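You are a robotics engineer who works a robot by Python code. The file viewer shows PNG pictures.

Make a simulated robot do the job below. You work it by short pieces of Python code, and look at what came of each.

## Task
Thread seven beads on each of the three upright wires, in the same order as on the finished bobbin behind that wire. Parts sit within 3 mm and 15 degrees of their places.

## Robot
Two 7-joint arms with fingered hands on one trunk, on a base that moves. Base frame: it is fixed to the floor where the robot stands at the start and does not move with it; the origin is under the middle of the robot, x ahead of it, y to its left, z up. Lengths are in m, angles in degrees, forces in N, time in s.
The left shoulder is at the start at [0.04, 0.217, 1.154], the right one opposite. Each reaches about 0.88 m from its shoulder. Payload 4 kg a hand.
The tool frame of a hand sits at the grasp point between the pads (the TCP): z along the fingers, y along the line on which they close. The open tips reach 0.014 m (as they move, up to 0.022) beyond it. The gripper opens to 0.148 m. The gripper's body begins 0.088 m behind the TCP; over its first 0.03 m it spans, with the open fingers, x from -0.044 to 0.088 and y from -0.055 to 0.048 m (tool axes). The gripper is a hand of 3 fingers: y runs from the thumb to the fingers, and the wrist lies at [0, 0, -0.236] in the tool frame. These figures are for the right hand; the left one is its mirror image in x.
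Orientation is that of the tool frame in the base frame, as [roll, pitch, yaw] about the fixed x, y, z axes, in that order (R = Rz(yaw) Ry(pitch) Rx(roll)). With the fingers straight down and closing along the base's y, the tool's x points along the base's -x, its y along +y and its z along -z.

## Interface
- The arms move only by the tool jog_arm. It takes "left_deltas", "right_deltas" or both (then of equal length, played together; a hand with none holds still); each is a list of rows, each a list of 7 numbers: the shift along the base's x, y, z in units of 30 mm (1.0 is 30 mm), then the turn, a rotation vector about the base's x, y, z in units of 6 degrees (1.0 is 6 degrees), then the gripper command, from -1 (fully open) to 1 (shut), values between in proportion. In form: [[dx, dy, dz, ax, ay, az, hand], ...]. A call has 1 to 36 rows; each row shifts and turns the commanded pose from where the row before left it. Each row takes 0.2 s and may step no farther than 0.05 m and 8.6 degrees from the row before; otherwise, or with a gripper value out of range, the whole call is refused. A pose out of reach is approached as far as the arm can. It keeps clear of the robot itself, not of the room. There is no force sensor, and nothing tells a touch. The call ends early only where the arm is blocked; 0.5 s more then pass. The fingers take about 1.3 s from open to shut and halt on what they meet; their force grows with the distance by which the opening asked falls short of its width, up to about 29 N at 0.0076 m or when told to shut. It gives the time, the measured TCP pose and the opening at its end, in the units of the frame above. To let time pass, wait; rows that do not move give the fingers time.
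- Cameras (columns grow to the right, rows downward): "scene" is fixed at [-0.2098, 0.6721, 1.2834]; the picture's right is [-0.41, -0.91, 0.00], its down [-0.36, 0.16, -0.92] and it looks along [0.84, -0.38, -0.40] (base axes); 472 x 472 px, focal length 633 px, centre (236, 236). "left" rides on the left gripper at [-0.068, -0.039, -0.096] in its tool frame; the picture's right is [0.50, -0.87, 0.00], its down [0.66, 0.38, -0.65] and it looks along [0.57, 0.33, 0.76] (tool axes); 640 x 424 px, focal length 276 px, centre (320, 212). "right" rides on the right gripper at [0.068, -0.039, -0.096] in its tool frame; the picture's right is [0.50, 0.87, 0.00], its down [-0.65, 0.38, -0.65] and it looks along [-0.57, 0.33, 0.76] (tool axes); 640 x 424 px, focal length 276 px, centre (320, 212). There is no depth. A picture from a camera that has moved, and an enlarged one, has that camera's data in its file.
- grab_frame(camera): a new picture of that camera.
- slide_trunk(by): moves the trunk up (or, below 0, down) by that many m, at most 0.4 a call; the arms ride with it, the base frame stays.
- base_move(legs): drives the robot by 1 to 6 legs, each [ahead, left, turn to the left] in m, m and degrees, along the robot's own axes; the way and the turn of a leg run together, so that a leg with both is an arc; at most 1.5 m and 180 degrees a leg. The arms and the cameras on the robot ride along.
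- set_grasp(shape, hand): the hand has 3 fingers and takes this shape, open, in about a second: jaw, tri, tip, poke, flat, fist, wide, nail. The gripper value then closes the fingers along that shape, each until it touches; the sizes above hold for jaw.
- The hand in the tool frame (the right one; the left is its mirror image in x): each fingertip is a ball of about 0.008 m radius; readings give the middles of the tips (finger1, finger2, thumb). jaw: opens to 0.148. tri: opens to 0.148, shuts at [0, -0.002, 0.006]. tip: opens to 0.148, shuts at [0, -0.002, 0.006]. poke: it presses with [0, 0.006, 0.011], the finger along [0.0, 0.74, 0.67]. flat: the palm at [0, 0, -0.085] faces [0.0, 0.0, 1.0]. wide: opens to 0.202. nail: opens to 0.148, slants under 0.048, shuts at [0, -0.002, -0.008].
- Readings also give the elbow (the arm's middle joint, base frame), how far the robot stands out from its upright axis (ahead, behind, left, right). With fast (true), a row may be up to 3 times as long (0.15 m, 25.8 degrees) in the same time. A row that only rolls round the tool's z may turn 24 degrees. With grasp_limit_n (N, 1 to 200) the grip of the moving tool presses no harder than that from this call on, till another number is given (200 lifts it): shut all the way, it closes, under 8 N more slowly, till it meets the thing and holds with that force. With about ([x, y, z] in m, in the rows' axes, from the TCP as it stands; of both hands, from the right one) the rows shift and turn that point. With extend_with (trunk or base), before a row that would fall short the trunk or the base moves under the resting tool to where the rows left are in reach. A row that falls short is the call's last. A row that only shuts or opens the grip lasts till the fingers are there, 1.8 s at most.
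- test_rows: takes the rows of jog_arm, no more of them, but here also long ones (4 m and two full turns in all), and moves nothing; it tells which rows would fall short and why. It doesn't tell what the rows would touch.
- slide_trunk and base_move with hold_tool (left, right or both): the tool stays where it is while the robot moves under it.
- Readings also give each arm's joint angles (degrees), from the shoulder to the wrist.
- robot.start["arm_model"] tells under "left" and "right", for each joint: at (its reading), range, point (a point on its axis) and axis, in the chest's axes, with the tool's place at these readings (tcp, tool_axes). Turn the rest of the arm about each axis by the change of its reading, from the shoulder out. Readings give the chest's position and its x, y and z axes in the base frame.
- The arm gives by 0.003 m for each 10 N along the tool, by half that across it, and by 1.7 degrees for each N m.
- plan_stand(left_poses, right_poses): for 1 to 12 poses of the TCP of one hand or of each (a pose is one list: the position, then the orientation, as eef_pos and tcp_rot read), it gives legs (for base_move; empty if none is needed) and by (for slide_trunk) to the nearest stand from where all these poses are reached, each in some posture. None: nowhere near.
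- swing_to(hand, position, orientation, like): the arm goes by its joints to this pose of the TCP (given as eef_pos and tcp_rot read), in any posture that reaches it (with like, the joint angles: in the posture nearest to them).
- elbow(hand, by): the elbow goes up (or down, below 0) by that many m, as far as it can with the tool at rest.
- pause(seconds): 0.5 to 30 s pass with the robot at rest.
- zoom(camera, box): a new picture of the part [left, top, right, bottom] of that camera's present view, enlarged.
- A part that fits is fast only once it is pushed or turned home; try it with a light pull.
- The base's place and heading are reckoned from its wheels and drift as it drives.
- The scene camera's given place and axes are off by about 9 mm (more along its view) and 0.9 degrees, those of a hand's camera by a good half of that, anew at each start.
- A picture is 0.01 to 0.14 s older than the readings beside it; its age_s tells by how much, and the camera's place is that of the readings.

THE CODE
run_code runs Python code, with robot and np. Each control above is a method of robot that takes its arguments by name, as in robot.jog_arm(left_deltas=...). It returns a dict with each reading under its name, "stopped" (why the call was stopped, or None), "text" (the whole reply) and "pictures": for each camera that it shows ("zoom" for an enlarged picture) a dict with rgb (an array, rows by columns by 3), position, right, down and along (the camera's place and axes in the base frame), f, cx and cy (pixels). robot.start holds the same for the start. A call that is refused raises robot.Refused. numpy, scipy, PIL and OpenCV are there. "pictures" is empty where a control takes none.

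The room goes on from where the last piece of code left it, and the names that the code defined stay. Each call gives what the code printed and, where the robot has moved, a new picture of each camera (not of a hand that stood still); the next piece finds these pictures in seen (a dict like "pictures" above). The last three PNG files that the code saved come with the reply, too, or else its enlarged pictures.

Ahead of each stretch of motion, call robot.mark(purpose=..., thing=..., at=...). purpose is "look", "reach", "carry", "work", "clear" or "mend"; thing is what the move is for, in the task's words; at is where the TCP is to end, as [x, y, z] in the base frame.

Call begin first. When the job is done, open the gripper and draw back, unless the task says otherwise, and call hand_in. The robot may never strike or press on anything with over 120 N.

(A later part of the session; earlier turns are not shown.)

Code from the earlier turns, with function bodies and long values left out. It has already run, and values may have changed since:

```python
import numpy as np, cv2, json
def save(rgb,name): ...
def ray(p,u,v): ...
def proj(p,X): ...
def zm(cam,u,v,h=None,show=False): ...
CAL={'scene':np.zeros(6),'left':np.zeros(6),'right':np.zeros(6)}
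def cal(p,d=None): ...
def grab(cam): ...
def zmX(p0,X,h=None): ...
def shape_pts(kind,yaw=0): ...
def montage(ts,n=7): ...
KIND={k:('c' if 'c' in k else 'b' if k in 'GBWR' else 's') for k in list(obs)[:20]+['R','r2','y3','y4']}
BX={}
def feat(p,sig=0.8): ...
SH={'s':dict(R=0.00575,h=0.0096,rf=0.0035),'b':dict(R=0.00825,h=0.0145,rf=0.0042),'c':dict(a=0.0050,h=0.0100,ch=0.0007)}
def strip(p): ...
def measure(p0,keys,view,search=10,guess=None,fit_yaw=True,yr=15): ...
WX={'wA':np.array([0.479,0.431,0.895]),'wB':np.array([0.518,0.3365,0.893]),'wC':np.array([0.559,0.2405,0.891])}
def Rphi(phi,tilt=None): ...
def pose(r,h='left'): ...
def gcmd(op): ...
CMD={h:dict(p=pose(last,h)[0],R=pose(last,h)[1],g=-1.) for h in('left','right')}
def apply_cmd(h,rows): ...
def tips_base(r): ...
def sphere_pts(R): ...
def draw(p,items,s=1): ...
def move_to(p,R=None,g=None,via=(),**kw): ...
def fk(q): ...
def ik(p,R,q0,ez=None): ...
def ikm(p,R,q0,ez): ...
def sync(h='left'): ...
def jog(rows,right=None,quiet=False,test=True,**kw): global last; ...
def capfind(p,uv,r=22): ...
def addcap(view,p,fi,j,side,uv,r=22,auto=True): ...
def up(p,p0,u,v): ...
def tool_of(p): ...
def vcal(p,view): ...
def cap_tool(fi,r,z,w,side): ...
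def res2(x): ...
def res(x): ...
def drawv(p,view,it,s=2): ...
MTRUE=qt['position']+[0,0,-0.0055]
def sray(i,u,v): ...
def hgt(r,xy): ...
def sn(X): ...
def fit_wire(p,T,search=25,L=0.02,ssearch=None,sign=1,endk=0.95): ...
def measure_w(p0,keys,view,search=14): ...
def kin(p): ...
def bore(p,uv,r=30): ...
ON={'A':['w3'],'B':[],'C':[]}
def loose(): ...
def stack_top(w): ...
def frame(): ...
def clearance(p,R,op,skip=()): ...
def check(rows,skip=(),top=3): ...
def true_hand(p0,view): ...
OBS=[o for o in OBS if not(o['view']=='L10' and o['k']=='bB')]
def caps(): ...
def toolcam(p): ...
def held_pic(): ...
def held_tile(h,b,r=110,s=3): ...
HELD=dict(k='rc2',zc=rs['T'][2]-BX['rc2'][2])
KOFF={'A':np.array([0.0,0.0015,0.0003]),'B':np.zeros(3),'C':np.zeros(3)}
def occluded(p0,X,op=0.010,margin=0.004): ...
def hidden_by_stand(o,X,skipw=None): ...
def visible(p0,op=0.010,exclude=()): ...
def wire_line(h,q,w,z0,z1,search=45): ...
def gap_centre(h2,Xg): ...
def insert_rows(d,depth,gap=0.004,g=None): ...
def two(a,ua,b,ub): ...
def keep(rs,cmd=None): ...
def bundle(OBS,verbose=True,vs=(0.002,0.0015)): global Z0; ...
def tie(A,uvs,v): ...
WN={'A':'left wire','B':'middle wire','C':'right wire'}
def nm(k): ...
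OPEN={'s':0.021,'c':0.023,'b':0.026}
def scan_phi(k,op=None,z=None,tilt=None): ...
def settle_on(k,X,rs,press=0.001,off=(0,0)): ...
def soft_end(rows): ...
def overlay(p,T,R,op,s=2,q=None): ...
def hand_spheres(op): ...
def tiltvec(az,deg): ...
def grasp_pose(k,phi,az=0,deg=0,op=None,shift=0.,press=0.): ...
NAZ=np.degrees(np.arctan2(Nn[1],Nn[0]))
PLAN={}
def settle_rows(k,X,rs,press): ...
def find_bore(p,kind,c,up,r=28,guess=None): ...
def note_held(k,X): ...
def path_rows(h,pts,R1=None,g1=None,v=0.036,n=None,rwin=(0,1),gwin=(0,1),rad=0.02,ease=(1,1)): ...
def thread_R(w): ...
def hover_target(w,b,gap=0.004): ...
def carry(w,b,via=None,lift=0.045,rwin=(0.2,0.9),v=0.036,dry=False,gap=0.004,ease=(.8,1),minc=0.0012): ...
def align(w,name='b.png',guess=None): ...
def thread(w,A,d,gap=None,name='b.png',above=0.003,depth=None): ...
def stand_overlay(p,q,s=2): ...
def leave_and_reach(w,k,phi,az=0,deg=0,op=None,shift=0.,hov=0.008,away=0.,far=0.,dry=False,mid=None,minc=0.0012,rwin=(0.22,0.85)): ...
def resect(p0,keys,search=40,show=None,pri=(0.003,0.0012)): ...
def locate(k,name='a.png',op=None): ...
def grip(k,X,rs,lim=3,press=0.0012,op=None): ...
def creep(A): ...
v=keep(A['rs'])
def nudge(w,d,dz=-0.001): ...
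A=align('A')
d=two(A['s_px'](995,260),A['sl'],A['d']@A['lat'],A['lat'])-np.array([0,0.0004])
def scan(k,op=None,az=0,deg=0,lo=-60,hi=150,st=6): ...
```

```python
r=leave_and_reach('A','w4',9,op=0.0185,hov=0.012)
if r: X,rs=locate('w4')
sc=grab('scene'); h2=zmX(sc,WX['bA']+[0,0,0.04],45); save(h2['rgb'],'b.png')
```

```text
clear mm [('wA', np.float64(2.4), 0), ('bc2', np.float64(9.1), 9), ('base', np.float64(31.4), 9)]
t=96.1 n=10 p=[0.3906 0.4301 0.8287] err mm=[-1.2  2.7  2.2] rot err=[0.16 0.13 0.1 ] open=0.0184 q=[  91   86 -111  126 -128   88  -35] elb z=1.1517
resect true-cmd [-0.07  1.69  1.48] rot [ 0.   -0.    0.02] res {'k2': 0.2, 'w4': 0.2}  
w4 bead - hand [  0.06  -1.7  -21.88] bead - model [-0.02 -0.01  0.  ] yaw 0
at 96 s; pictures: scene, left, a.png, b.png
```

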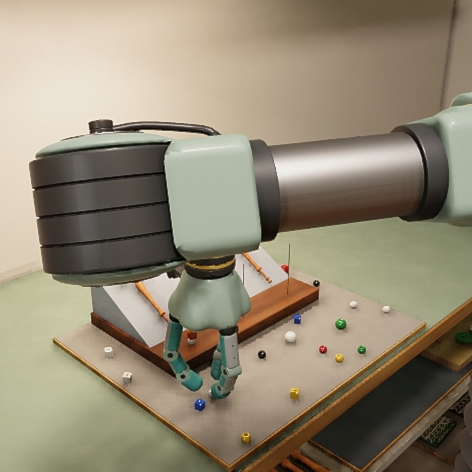

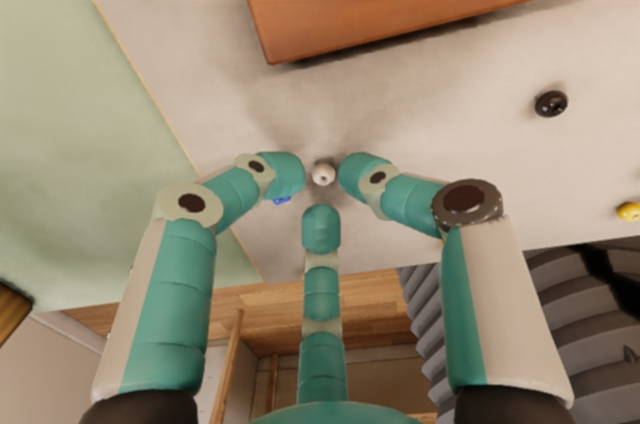

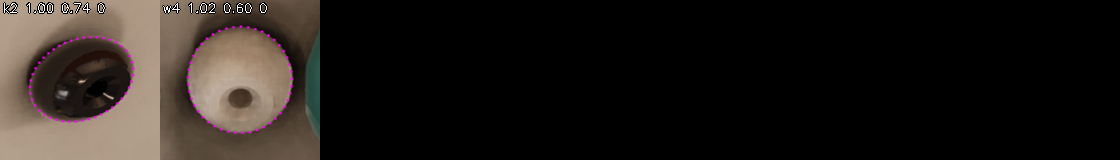

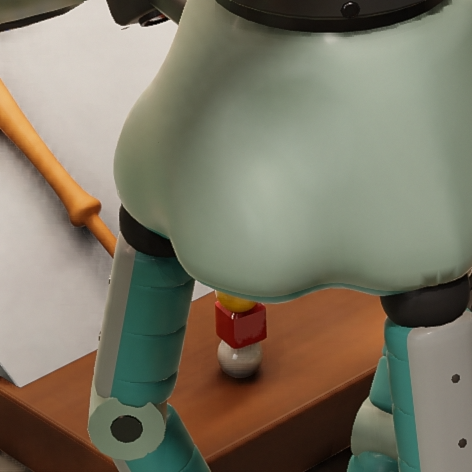

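```python
def settle_rows(k,X,rs,press):
    old=BX[k].copy(); BX[k]=X; pg,R,t=grasp_pose(k,PLAN['phi'],PLAN['az'],PLAN['deg'],PLAN['op'],PLAN['shift'],press); BX[k]=old
    d=pg-rs['T']; d[:2]+=0.3*(rs['T']-CMD['left']['p'])[:2]; up=-R.apply([0,0,1.]); da=up*(d@up); dl=d-da; g=CMD['left']['g']
    fr=[(0,0),(.75,.35),(1,.8),(1,1)] if np.linalg.norm(da)<0.012 else [(0,0),(.7,.25),(1,.6),(1,.88),(1,1)]
    P=np.array([dl*a+da*b for a,b in fr]); print('settle',(d*1e3).round(1))
    return [[*map(float,x/0.03),0.,0.,0.,float(g)] for x in np.diff(P,axis=0)]
b=grip('w4',X,rs)
```

```text
settle [  0.   -1.2 -14.7]
t=97.9 n=6 p=[0.392  0.4276 0.8142] err mm=[0.2 1.4 2.4] rot err=[0.08 0.06 0.1 ] open=0.0097 q=[  89   86 -112  125 -128   85  -34] elb z=1.1468
[[-0.0092, 0.0052, 0.0055], [0.01, 0.0054, 0.0046], [0.0, -0.0124, 0.005]]
resect true-cmd [-0.37  0.03  0.04] rot [-0. -0.  0.] res {'k2': 0.0}  
centre in tool [-0.99  0.68  5.76] bore [-2.07 -1.81  2.06] [329.8 258.3] expected [309.3 280.5] 0.5
at 98 s; pictures: scene, left, b.png
```

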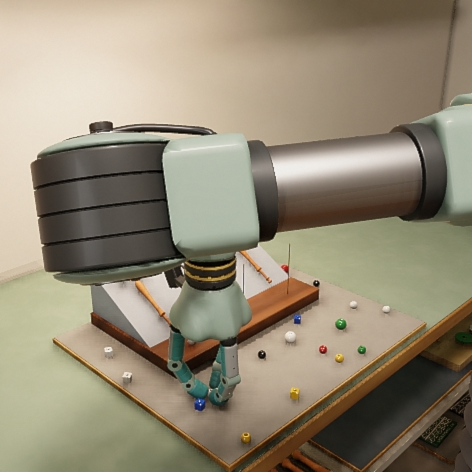

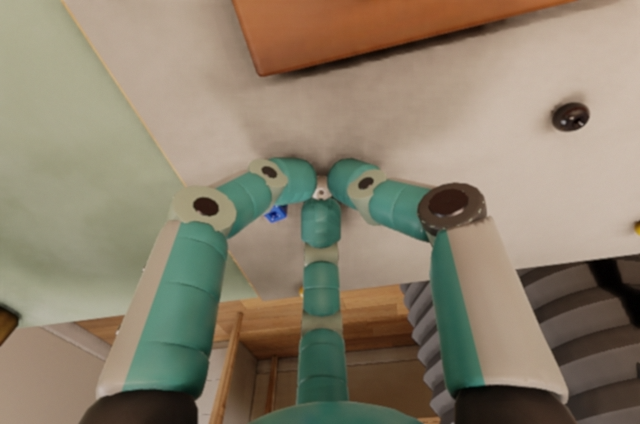

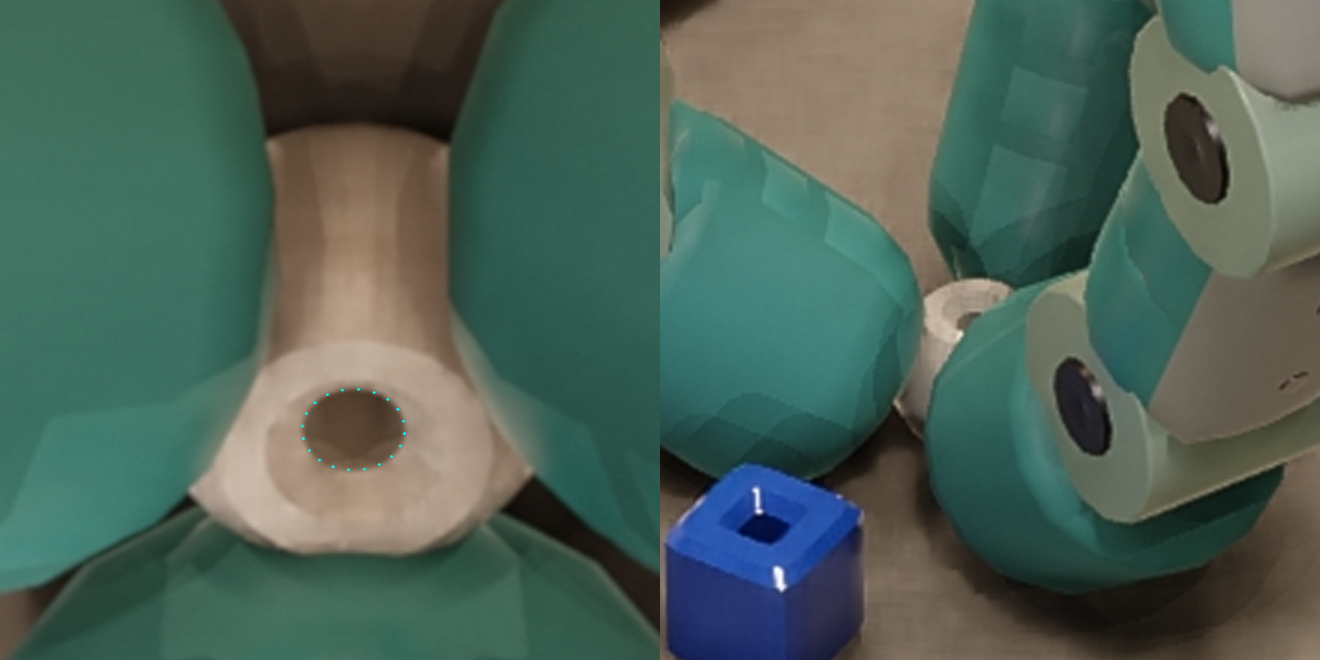

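```python
def fix_depth(b,h,rad=0.0008):
    """a small round bead sits on the fingers' axis: take its depth from the picture"""
    o,d=ray(toolcam(h),*b['uv']); e=MTRUE[:2]/np.linalg.norm(MTRUE[:2]); t=(rad-o[:2]@e)/(d[:2]@e); b['X']=o+t*d
    HELD['c']=b['X']-HELD['up']*(SH[KIND[HELD['k']]]['h']/2-0.0011); return b
_fb=find_bore
def find_bore(p,kind,c,up,r=28,guess=None):
    if kind=='s' and up[2]<-0.999:
        return fix_depth(_fb(p,kind,np.array([-.0007,-.0004,.0084]),up,r=22,guess=guess),p)
    return _fb(p,kind,c,up,r,guess)
b=find_bore(HELD['h0'],'s',HELD['c'],HELD['up']); print(b['X'],HELD['c'])
def carry(w,b,via=None,lift=0.045,rwin=(0.2,0.9),v=0.036,dry=False,gap=0.005,ease=(.8,1.2),minc=0.0012,drop=0.014):
    tgt=hover_target(w,b,gap); p0=CMD['left']['p']; dist=np.linalg.norm((tgt-p0)[:2]); up=-CMD['left']['R'].apply([0,0,1.])
    if via is None:
        f=float(np.clip((dist-0.075)/dist,0,0.45)); p1=p0+up*lift; via=[p1,np.r_[p1[:2]*(1-f)+tgt[:2]*f,tgt[2]+drop]]
    rows=soft_end(path_rows('left',list(via)+[tgt+[0,0,drop],tgt],thread_R(w),rad=[0.03]*len(via)+[0.012],rwin=rwin,v=v,ease=ease))
    c=check(rows,skip=[HELD['k']])
    if c<minc or dry: print('NOT MOVED',len(rows)); return
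    robot.mark(purpose='carry',thing=f"{nm(HELD['k'])} to the {WN[w]}",at=tgt.tolist())
    r=jog(rows); print(r['left_fingertips']); return r
r=carry('A',b,rwin=(0.35,0.9))
if r: A=align('A')
```

```text
[-0.00041098 -0.00090133  0.00456057] [-0.00041098 -0.00090133  0.00826057]
clear mm [('wA', np.float64(4.4), 0), ('bc2', np.float64(4.5), 0), ('base', np.float64(30.2), 0)]
t=100.5 n=10 p=[0.4853 0.4189 0.9241] err mm=[ 2.1 -0.2 -0.4] rot err=[ 0.19 -0.07 -0.1 ] open=0.0096 q=[ 102   75 -104  113 -121  105  -15] elb z=1.178
[[-0.0092, 0.0052, 0.0055], [0.0108, 0.0046, 0.0054], [0.0, -0.0124, 0.005]]
resect true-cmd [0.9  0.6  0.43] rot [ 0.01  0.01 -0.05] res {'wC': 0.6, 'bB': 0.8, 'bC': 0.6, 'g': 0.1, 'y1': 0.4, 'wc1': 0.7}  
bore uv [331.5 252.8] (at grasp [329.8 258.3]) score 0.54; wire line off -0.11 (0.68); hand-cam lat 0.50 rad 0.44; along scene-right: hand -0.15 slit -0.49 (width 17.8px, wire 0.16); bottom over tip 3.9
at 100 s; pictures: scene, left, b.png
```

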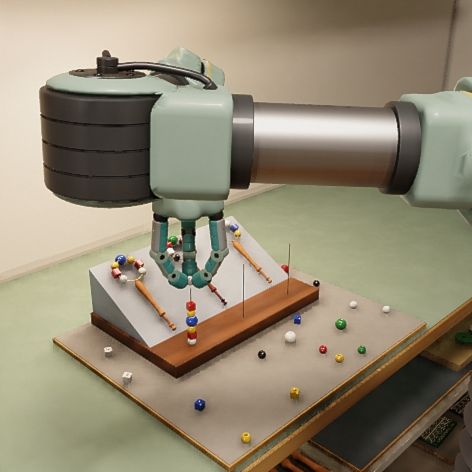

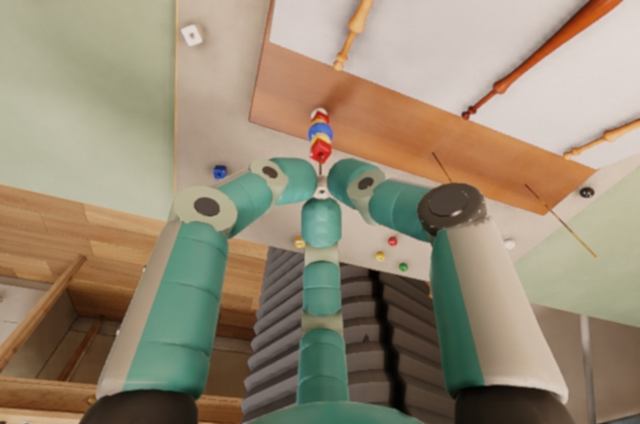

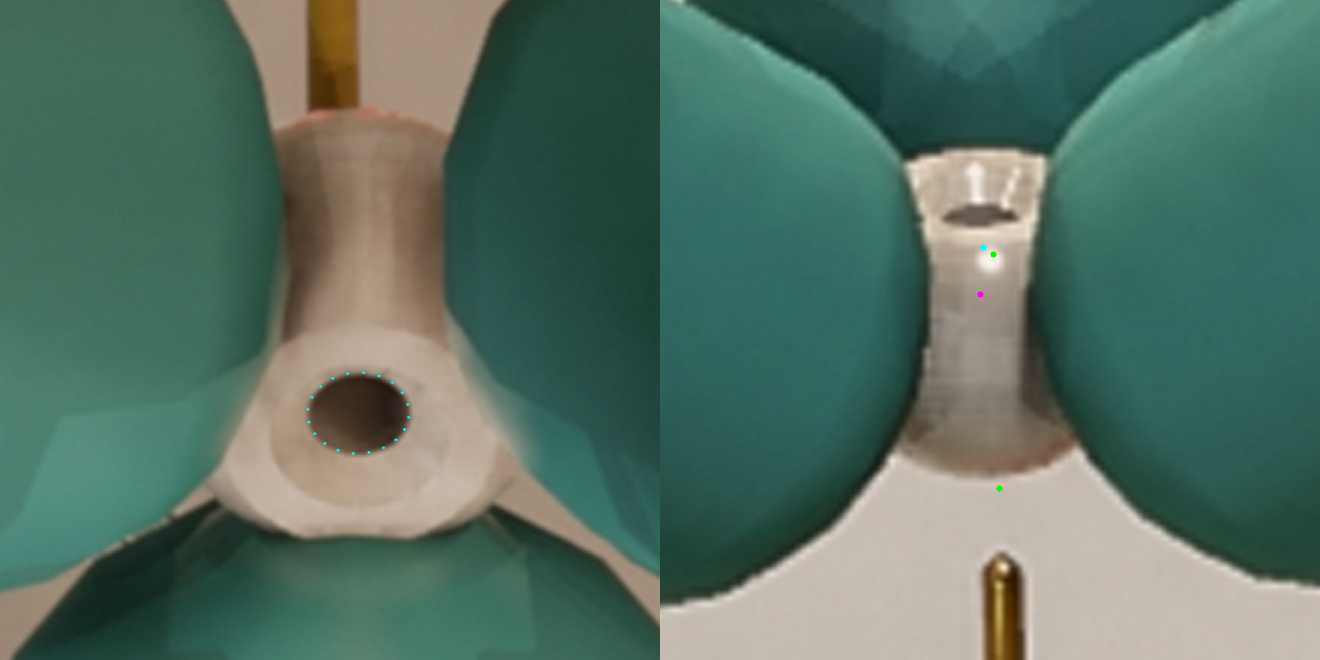

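```python
def corr(A,s=None):
    s=(0.75*A['s2']+0.25*A['d']@A['sl']) if s is None else s
    d=two(s,A['sl'],A['d']@A['lat'],A['lat']); return d-0.25*((A['rs']['T']-CMD['left']['p'])[:2]-[-0.0002,0.0002])
keep(A['rs']); thread('A',A,corr(A))
```

```text
clear mm [('bobbins', np.float64(57.2), 6), ('base', np.float64(65.0), 6), ('ramp', np.float64(69.2), 6)]
shift [-0.61 -0.02] depth 23.8
t=102.4 n=7 p=[0.4837 0.4211 0.8984] err mm=[ 1.1  2.1 -2.2] rot err=[ 0.19 -0.07 -0.1 ] open=0.0095 q=[  99   75 -105  113 -122  100  -13] elb z=1.1717
[[-0.0089, 0.0053, 0.0046], [0.0108, 0.0046, 0.0054], [0.0, -0.0124, 0.005]]
at 102 s; pictures: scene, left, b.png
```

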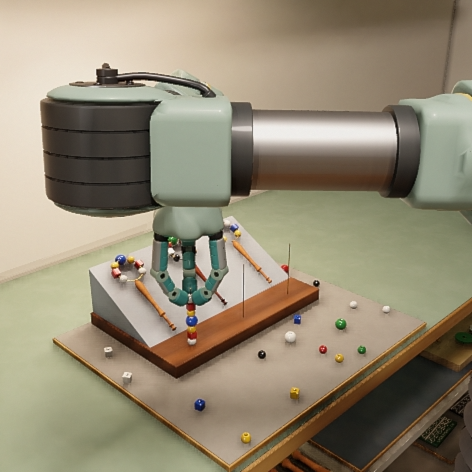

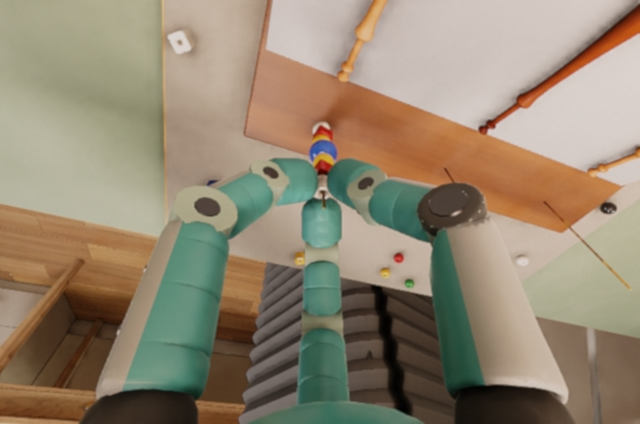

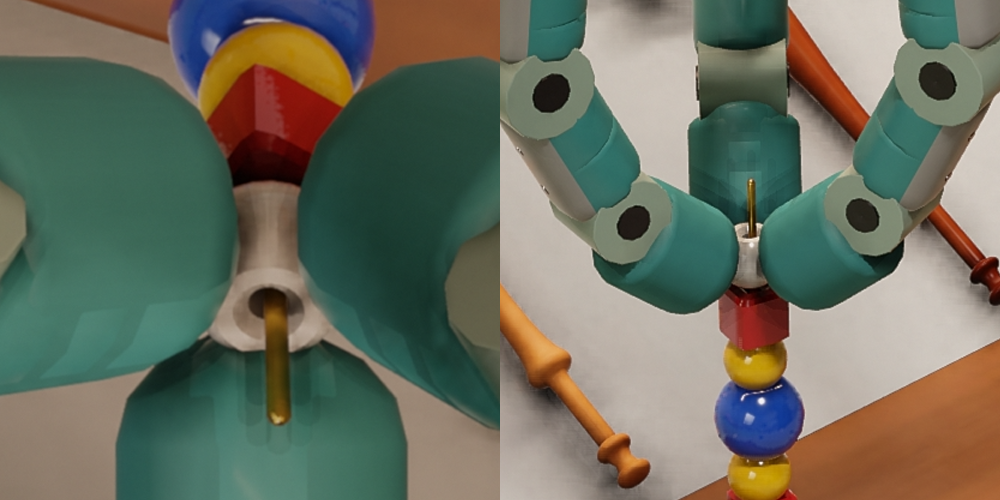

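```python
p0=CMD['left']['p']; P=[p0,np.r_[p0[:2],0.94],np.r_[BX['y4'][:2],0.935],np.r_[BX['y4'][:2],0.812],np.r_[BX['y4'][:2],0.88],np.r_[WX['wC'][:2],0.94],np.r_[WX['wC'][:2],0.835]]
rows=[[*map(float,d/0.03),0,0,0,0.7] for d in np.diff(P,axis=0)]; rows[1][5]=-10/6
t=robot.test_rows(left_deltas=rows)['text']; print(t)
if t.startswith('every'):
    r=leave_and_reach('A','y4',31,op=0.02,hov=0.010)
    if r: X,rs=locate('y4')
```

```text
every row is in reach
left fingertips at the last pose, as now bent (base frame): [[0.558, 0.245, 0.83], [0.549, 0.228, 0.83], [0.568, 0.228, 0.83]]
clear mm [('wA', np.float64(1.6), 0), ('bc2', np.float64(50.7), 12), ('bobbins', np.float64(53.9), 0)]
t=106.7 n=13 p=[0.3029 0.4226 0.8241] err mm=[-0.1 -0.4 -0.4] rot err=[0.14 0.04 0.  ] open=0.0195 q=[  98  100 -121  140 -136   92  -14] elb z=1.1337
resect true-cmd [-0.25  1.04  0.38] rot [ 0.    0.01 -0.08] res {'yc': 0.8, 'y4': 0.8}  
y4 bead - hand [  0.32  -1.01 -18.78] bead - model [0.07 0.04 0.  ] yaw 0
at 107 s; pictures: scene, left, a.png
```

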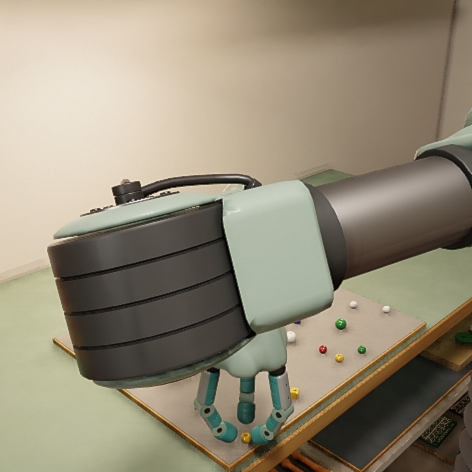

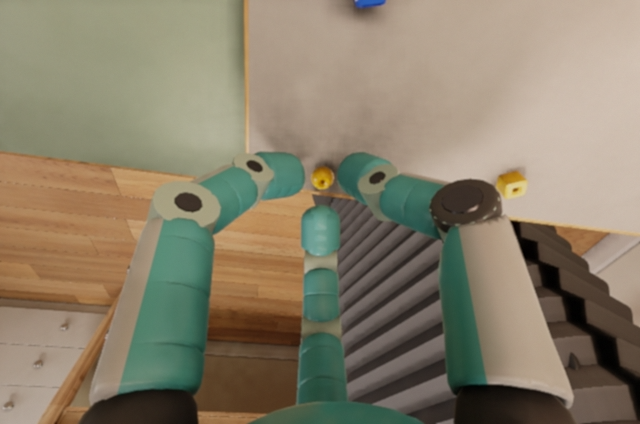

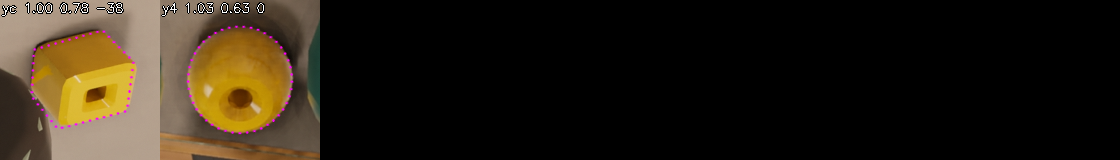

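```python
h=zm('left',320,185); h['cam']='left'; q=cal(h,CAL['left']+rs['V'])
U,Nn,O=frame(); it=[]
for dn in(0.010,0.015,0.020):
    for s_ in np.linspace(-.012,.012,7): it.append(np.r_[X[:2]-Nn*dn+U*s_,Z0])
im=cv2.resize(np.asarray(h['rgb']),None,fx=2,fy=2)
for P in it: cv2.circle(im,tuple(np.round(proj(q,P)*2).astype(int)),2,(255,0,255),-1)
save(im,'a.png')
```

```text
at 107 s; pictures: a.png
```

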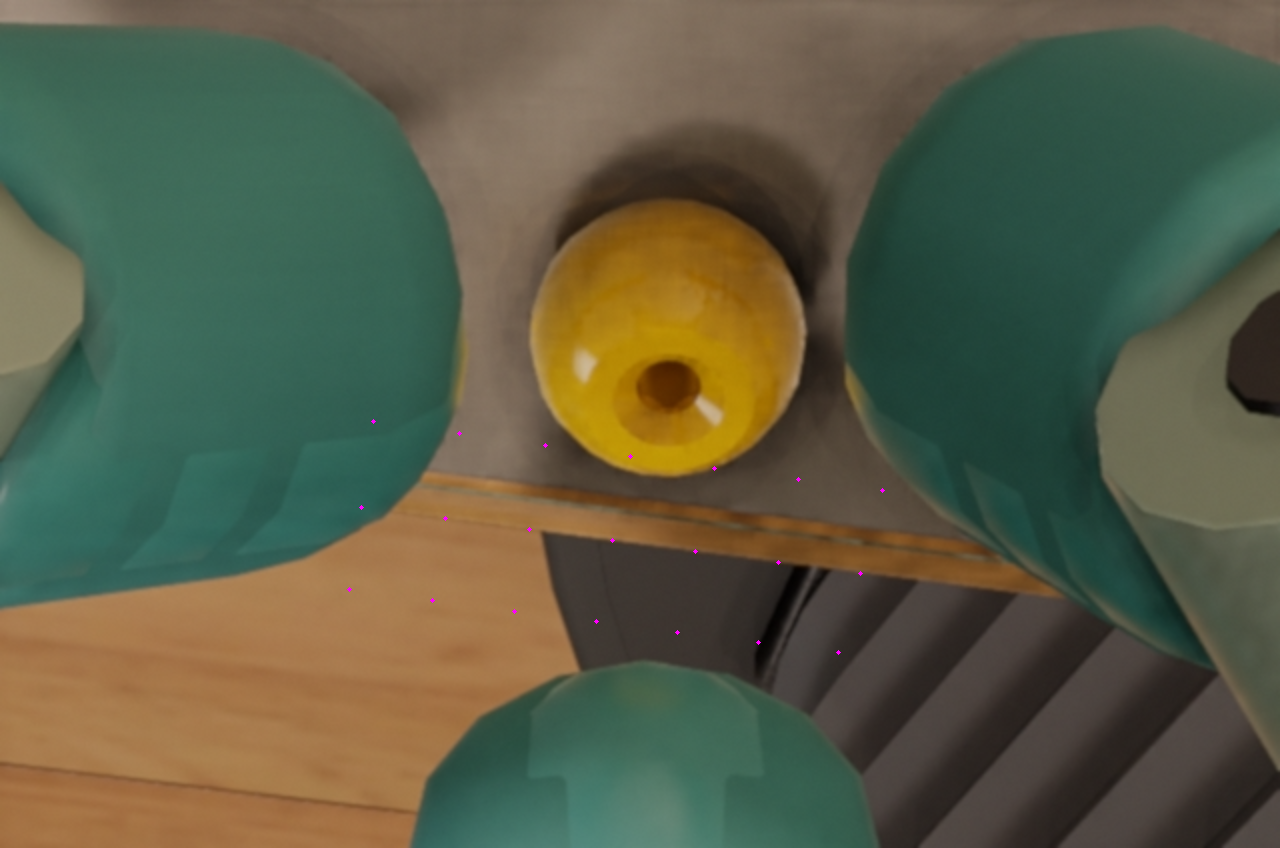

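```python
b=grip('y4',X,rs,press=0.0008)
```

```text
settle [  0.2  -0.7 -11.2]
t=108.4 n=5 p=[0.3036 0.4228 0.8133] err mm=[ 0.3  0.5 -0. ] rot err=[0.05 0.09 0.  ] open=0.012 q=[  97   99 -123  139 -137   88  -12] elb z=1.1353
[[-0.0106, 0.0063, 0.0055], [0.0108, 0.0063, 0.005], [-0.0007, -0.0112, 0.0043]]
resect true-cmd [-0.5   0.57 -0.62] rot [ 0. -0. -0.] res {'yc': 0.0}  
centre in tool [-0.74 -0.31  8.25] bore [-0.74 -0.31  4.55] [321.5 258.5] expected [322.7 257.3] 0.41
at 108 s; pictures: scene, left, b.png
```

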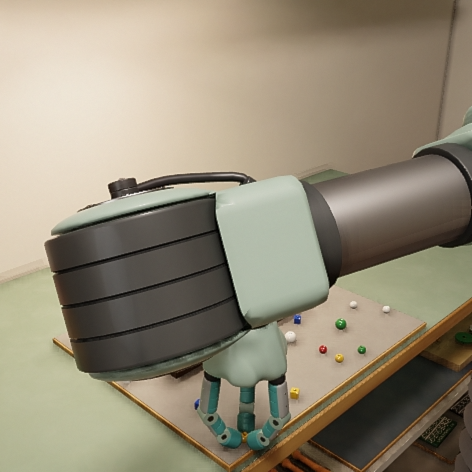

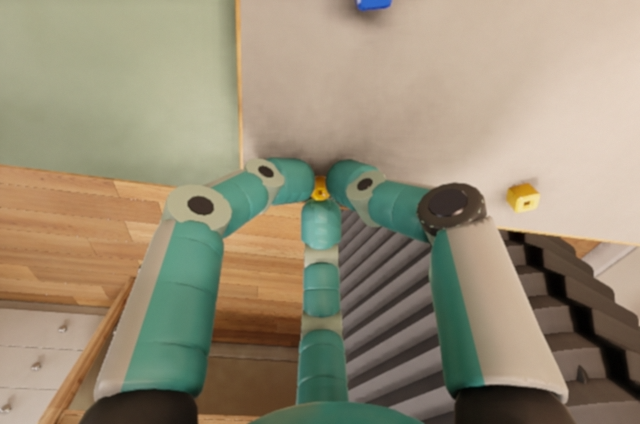

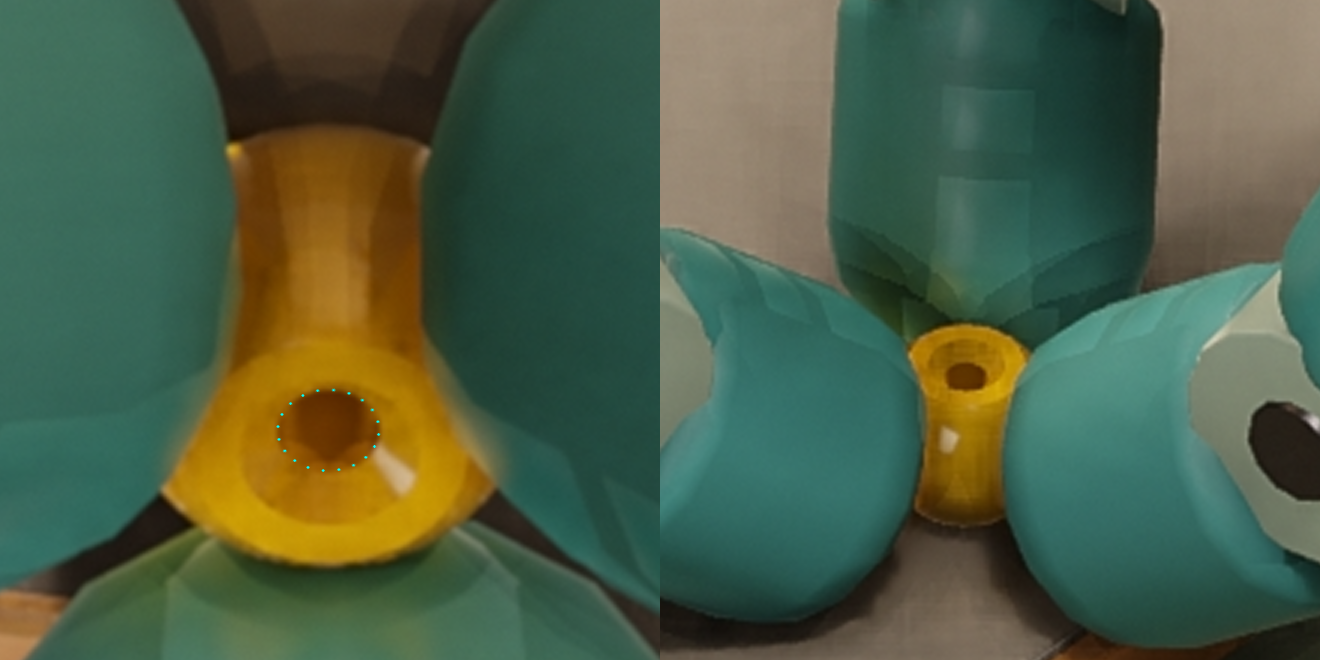

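```python
KOFF['C']=np.array([0.0004,0.0,0.0008]); KOFF['B']=np.array([0.0004,0.0003,0.0008])
r=carry('C',b,lift=0.035,v=0.044)
if r: A=align('C')
```

```text
clear mm [('wC', np.float64(8.3), 13), ('wB', np.float64(39.7), 8), ('bc2', np.float64(50.8), 0)]
t=112.5 n=14 p=[0.5564 0.2342 0.9253] err mm=[-0.2  1.3  0.7] rot err=[ 0.14  0.04 -0.1 ] open=0.0101 q=[  99   46 -102  108 -116  100    1] elb z=1.1967
[[-0.011, 0.0062, 0.0058], [0.009, 0.0059, 0.005], [0.0001, -0.0101, 0.0041]]
resect true-cmd [-0.5   1.42  2.17] rot [-0.01 -0.03 -0.06] res {'wB': 0.4, 'wC': 1.0, 'bC': 1.4, 'g': 0.3, 'k1': 1.2, 'bc1': 0.1, 'k2': 0.5, 'yc': 0.4} dropped ['bB']
bore uv [313.5 252. ] (at grasp [321.5 258.5]) score 0.54; wire line off 0.00 (0.68); hand-cam lat -2.34 rad 0.01; along scene-right: hand -1.10 slit -1.31 (width 20.0px, wire 0.13); bottom over tip 5.5
at 112 s; pictures: scene, left, b.png
```

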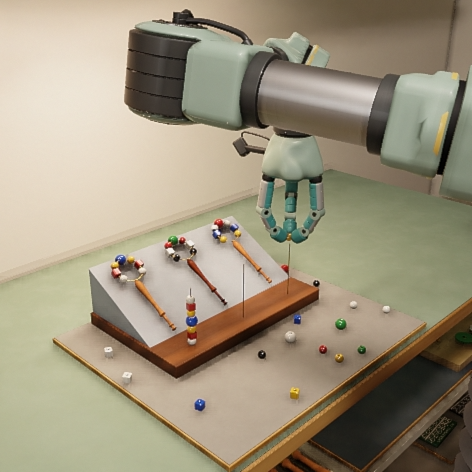

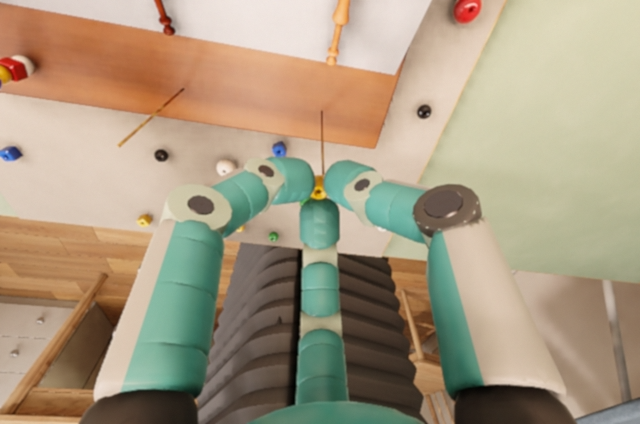

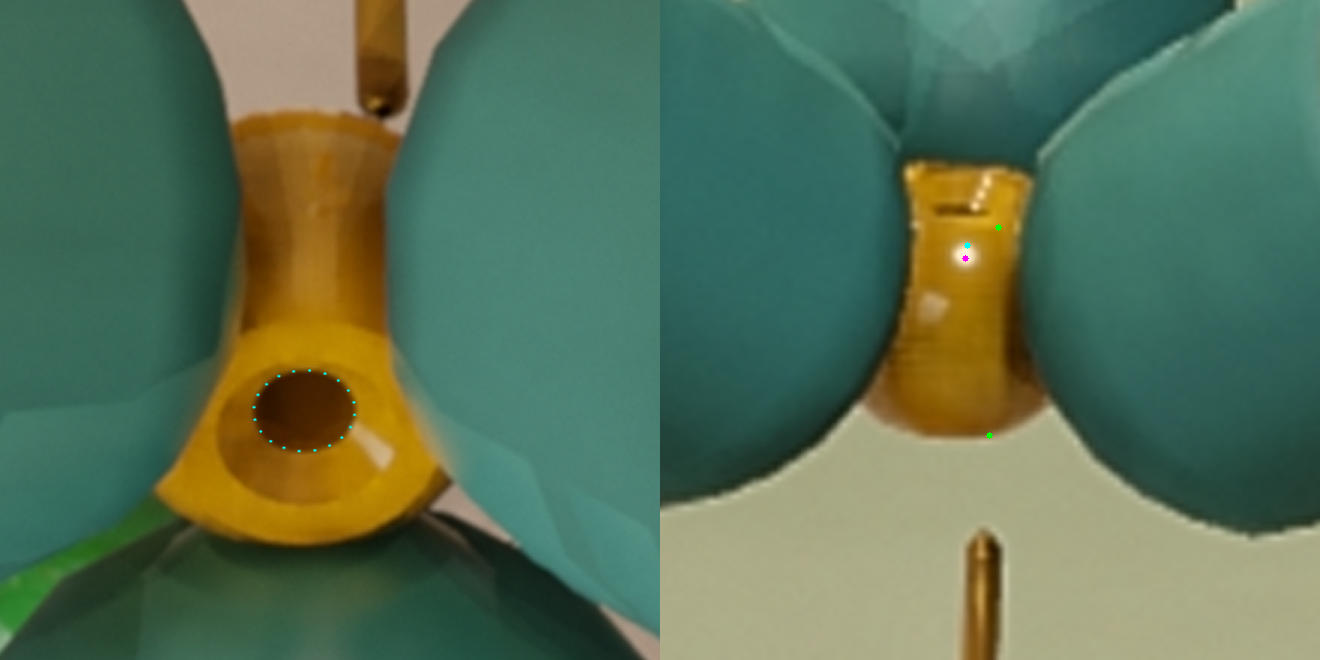

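```python
keep(A['rs']); thread('C',A,corr(A))
```

```text
clear mm [('base', np.float64(0.3), 11), ('ramp', np.float64(12.5), 11), ('bobbins', np.float64(16.3), 11)]
shift [ 1.03 -1.76] depth 88.7
t=115.4 n=12 p=[0.5579 0.2328 0.8374] err mm=[0.3 1.7 1.5] rot err=[ 0.18  0.13 -0.1 ] open=0.0096 q=[  89   45 -105  106 -121   90    6] elb z=1.1497
[[-0.0094, 0.0061, 0.0052], [0.0102, 0.0066, 0.0049], [0.0001, -0.0101, 0.0041]]
at 115 s; pictures: scene, left, b.png
```

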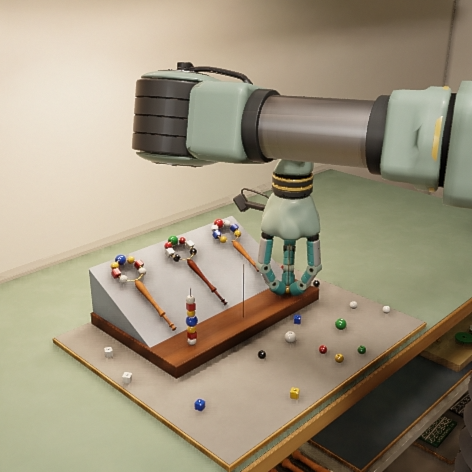

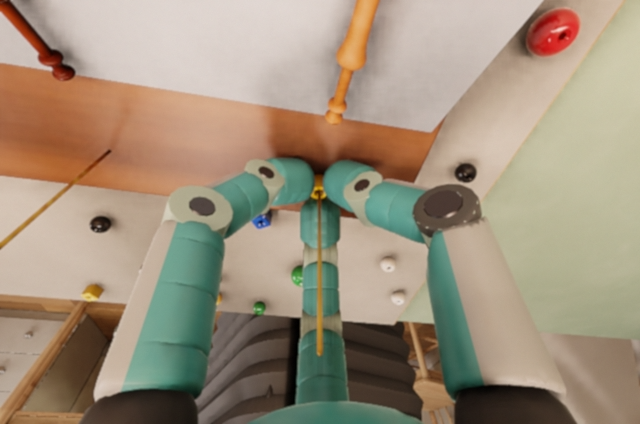

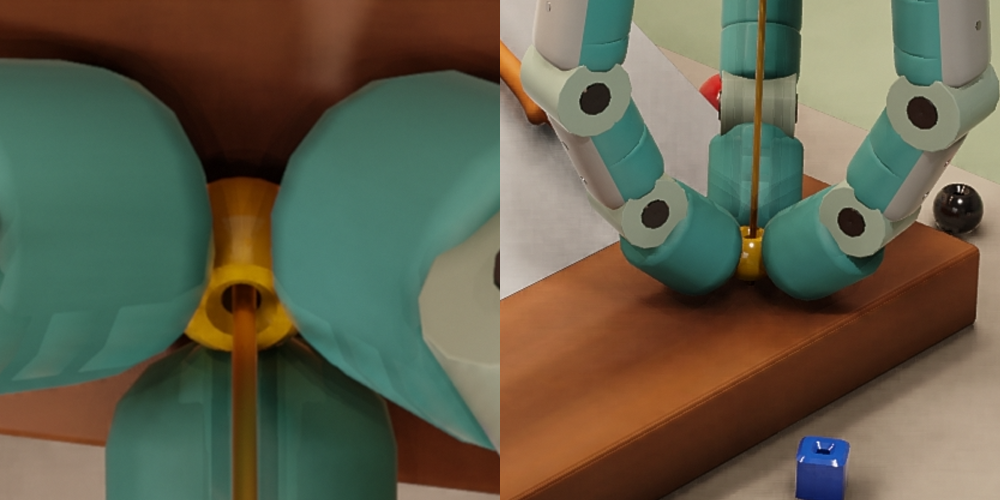

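```python
L=grab('left'); ks=visible(L); rs=resect(L,[k for k in ks if k!='wC']+['wC'],search=45); keep(rs)
bundle(OBS)
sc=grab('scene'); h2=zmX(sc,WX['bA']+[0,0,0.045]); z=WX['bA'][2]; it=[]
for k in ON['A']:
    hh=SH[KIND[k]]['h']; it.append((np.r_[WX['bA'][:2],z+hh/2],shape_pts(KIND[k],0) if KIND[k]!='c' else None)); z+=hh
save(draw(h2,it,2),'a.png')
for deg in(7,8,9,10,11):
  for sh in(0.0005,0.001):
    best=None
    for ph in range(130,150,2):
        p,R,t=grasp_pose('bc1',ph,NAZ+180,deg,0.019,sh,0.0012); c=clearance(p,R,0.019,['bc1']); a=min(c,key=c.get)
        if best is None or c[a]>best[0]: best=(c[a],a,ph,t)
    print(deg,sh,round(best[0]*1e3,1),best[1:3],round(best[3]*1e3,1))
```

```text
resect true-cmd [-0.12  1.37  1.52] rot [ 0.05 -0.03  0.03] res {'wC': 0.3, 'w1': 0.4, 'w2': 0.3, 'g': 0.5, 'k1': 1.1, 'k2': 4.7, 'yc': 2.0} dropped ['bB']
scene [  5.3  -13.99   1.61] [ 0.29 -0.08 -0.28]
left [-0.69  1.35 -5.68] [-0.41  0.36  0.36]
Z0 0.8014 {'wA': array([0.4846, 0.4194, 0.9065]), 'wB': array([0.5211, 0.3264, 0.9065]), 'wC': array([0.5575, 0.2333, 0.9068]), 'bA': array([0.4846, 0.4194, 0.8211]), 'bB': array([0.5211, 0.3263, 0.8213]), 'bC': array([0.5576, 0.2332, 0.8212])}
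rms {'L1': 0.49, 'L10': 0.73, 'L2': 0.47, 'L4': 0.24, 'L5': 0.3, 'L6': 0.8, 'L8': 0.29, 'R1': 0.31, 'R2': 0.26, 'V20': 0.24, 'V21': 0.31, 'V22': 0.19, 'V23': 0.26, 'V24': 0.43, 'V25': 0.27, 'V26': 0.35, 'V27': 0.56, 'V28': 0.16, 'V29': 0.22, 'V30': 0.3, 'V31': 0.28, 'V32': 0.2, 'V33': 1.04, 'scene': 0.58}
true-cmd {'L4': [-1.1, -0.2, -0.1], 'L5': [-0.8, -1.1, -0.1], 'L6': [-1.3, -0.2, -0.2], 'L8': [0.8, 1.3, 0.2], 'L10': [1.3, -0.8, 1.3], 'V20': [-0.6, -1.0, -0.0], 'V21': [-0.9, -0.5, -0.5], 'V22': [-1.6, -0.7, 2.0], 'V23': [0.6, -0.2, 1.4], 'V24': [-0.9, -1.1, 0.5], 'V25': [1.2, -0.1, 0.8], 'V26': [0.3, 1.0, -0.6], 'V27': [0.9, 0.6, -1.4], 'V28': [-1.5, 0.6, 1.1], 'V29': [0.2, 0.1, 0.1], 'V30': [-0.8, 2.4, 0.7], 'V31': [0.9, 0.1, 0.4], 'V32': [-0.7, 1.2, 2.1], 'V33': [-0.3, 1.2, 1.6]}
out []
7 0.0005 -1.6 ('base', 138) 9.4
7 0.001 -1.1 ('base', 138) 9.4
8 0.0005 -1.1 ('base', 138) 9.8
8 0.001 -0.7 ('base', 138) 9.8
9 0.0005 -0.7 ('base', 138) 10.1
9 0.001 -0.2 ('base', 138) 10.1
10 0.0005 -0.3 ('base', 138) 10.5
10 0.001 0.2 ('base', 138) 10.5
11 0.0005 0.2 ('base', 138) 10.9
11 0.001 0.7 ('base', 138) 10.9
at 115 s; pictures: a.png
```

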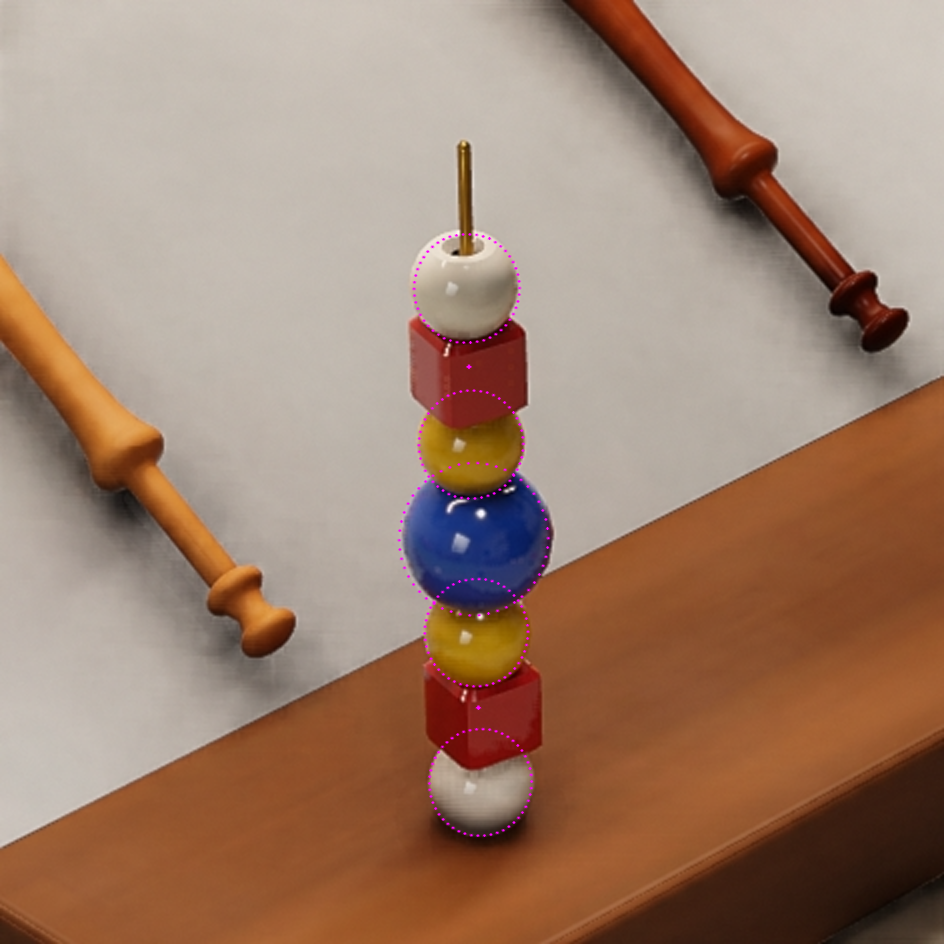

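```python
r=leave_and_reach('C','bc1',138,NAZ+180,9,op=0.019,shift=0.001,hov=0.014,away=0.0015,far=0.004,rwin=(0.08,0.85),minc=0.0)
if r:
    X,rs=locate('bc1'); L=grab('left'); h=zm('left',340,180,90); h['cam']='left'; save(stand_overlay(h,cal(h,CAL['left']+rs['V'])),'c.png')
```

```text
clear mm [('wC', np.float64(0.6), 0), ('base', np.float64(0.7), 0), ('ramp', np.float64(10.7), 0)]
t=120.8 n=20 p=[0.4977 0.2437 0.8328] err mm=[-0.5  1.4  1.4] rot err=[ 0.17  0.27 -0.16] open=0.0191 q=[  76   52  -92  126 -146  104  120] elb z=1.101
resect true-cmd [1.09 0.1  2.44] rot [ 0.05 -0.04  0.04] res {'bB': 1.3, 'g': 0.8, 'W': 2.4, 'bc1': 3.1}  
bc1 bead - hand [  5.16   2.02 -27.49] bead - model [ 0.23 -0.25  0.  ] yaw -36
at 121 s; pictures: scene, left, a.png, c.png
```

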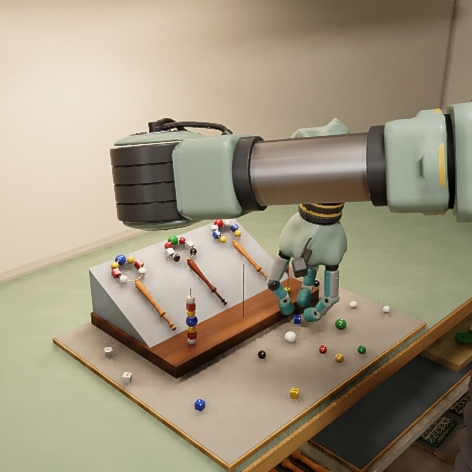

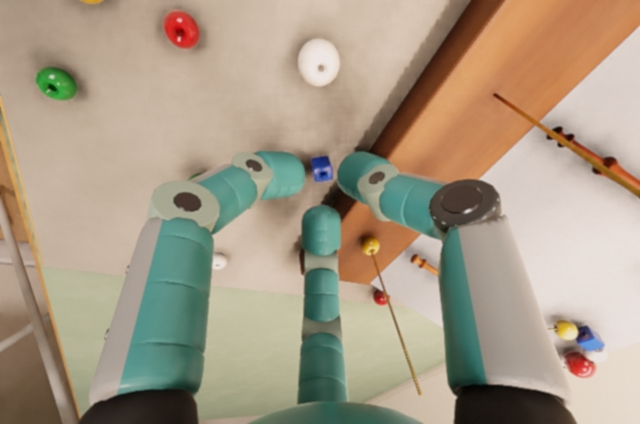

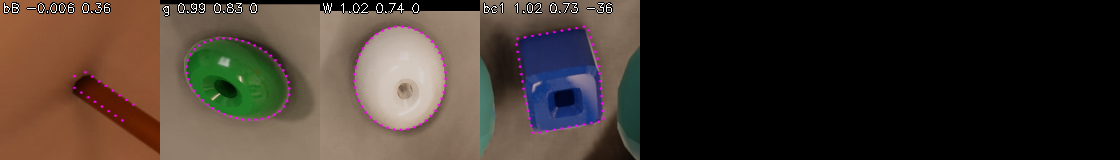

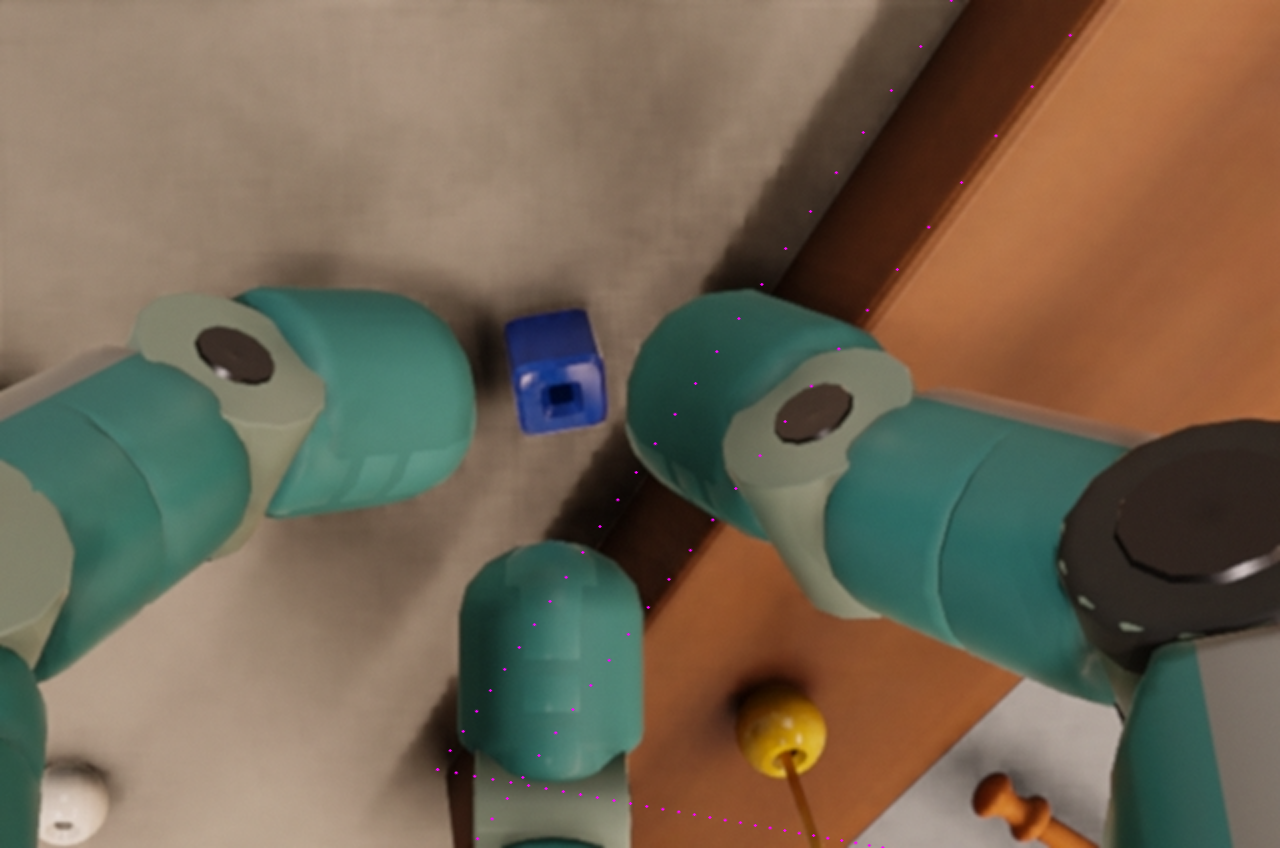

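```python
PLAN['shift']=0.0005
b=grip('bc1',X,rs,press=0.0012)
```

```text
settle [  3.5   1.3 -17.5]
t=123.1 n=6 p=[0.5022 0.2447 0.8151] err mm=[0.4 1.1 1.2] rot err=[ 0.17  0.27 -0.16] open=0.0095 q=[  74   52  -92  124 -147  102  120] elb z=1.0899
[[-0.0119, 0.0072, 0.0055], [0.0115, 0.0058, 0.0058], [0.0007, -0.0106, 0.006]]
resect true-cmd [ 3.82  0.56 -2.5 ] rot [ 0.    0.06 -0.83] res {'bB': 0.6, 'W': 1.1}  
centre in tool [-1.78  0.34  4.88] bore [-3.18 -1.4   0.9 ] [319.3 260.1] expected [316.  283.1] 0.54
at 123 s; pictures: scene, left, b.png
```

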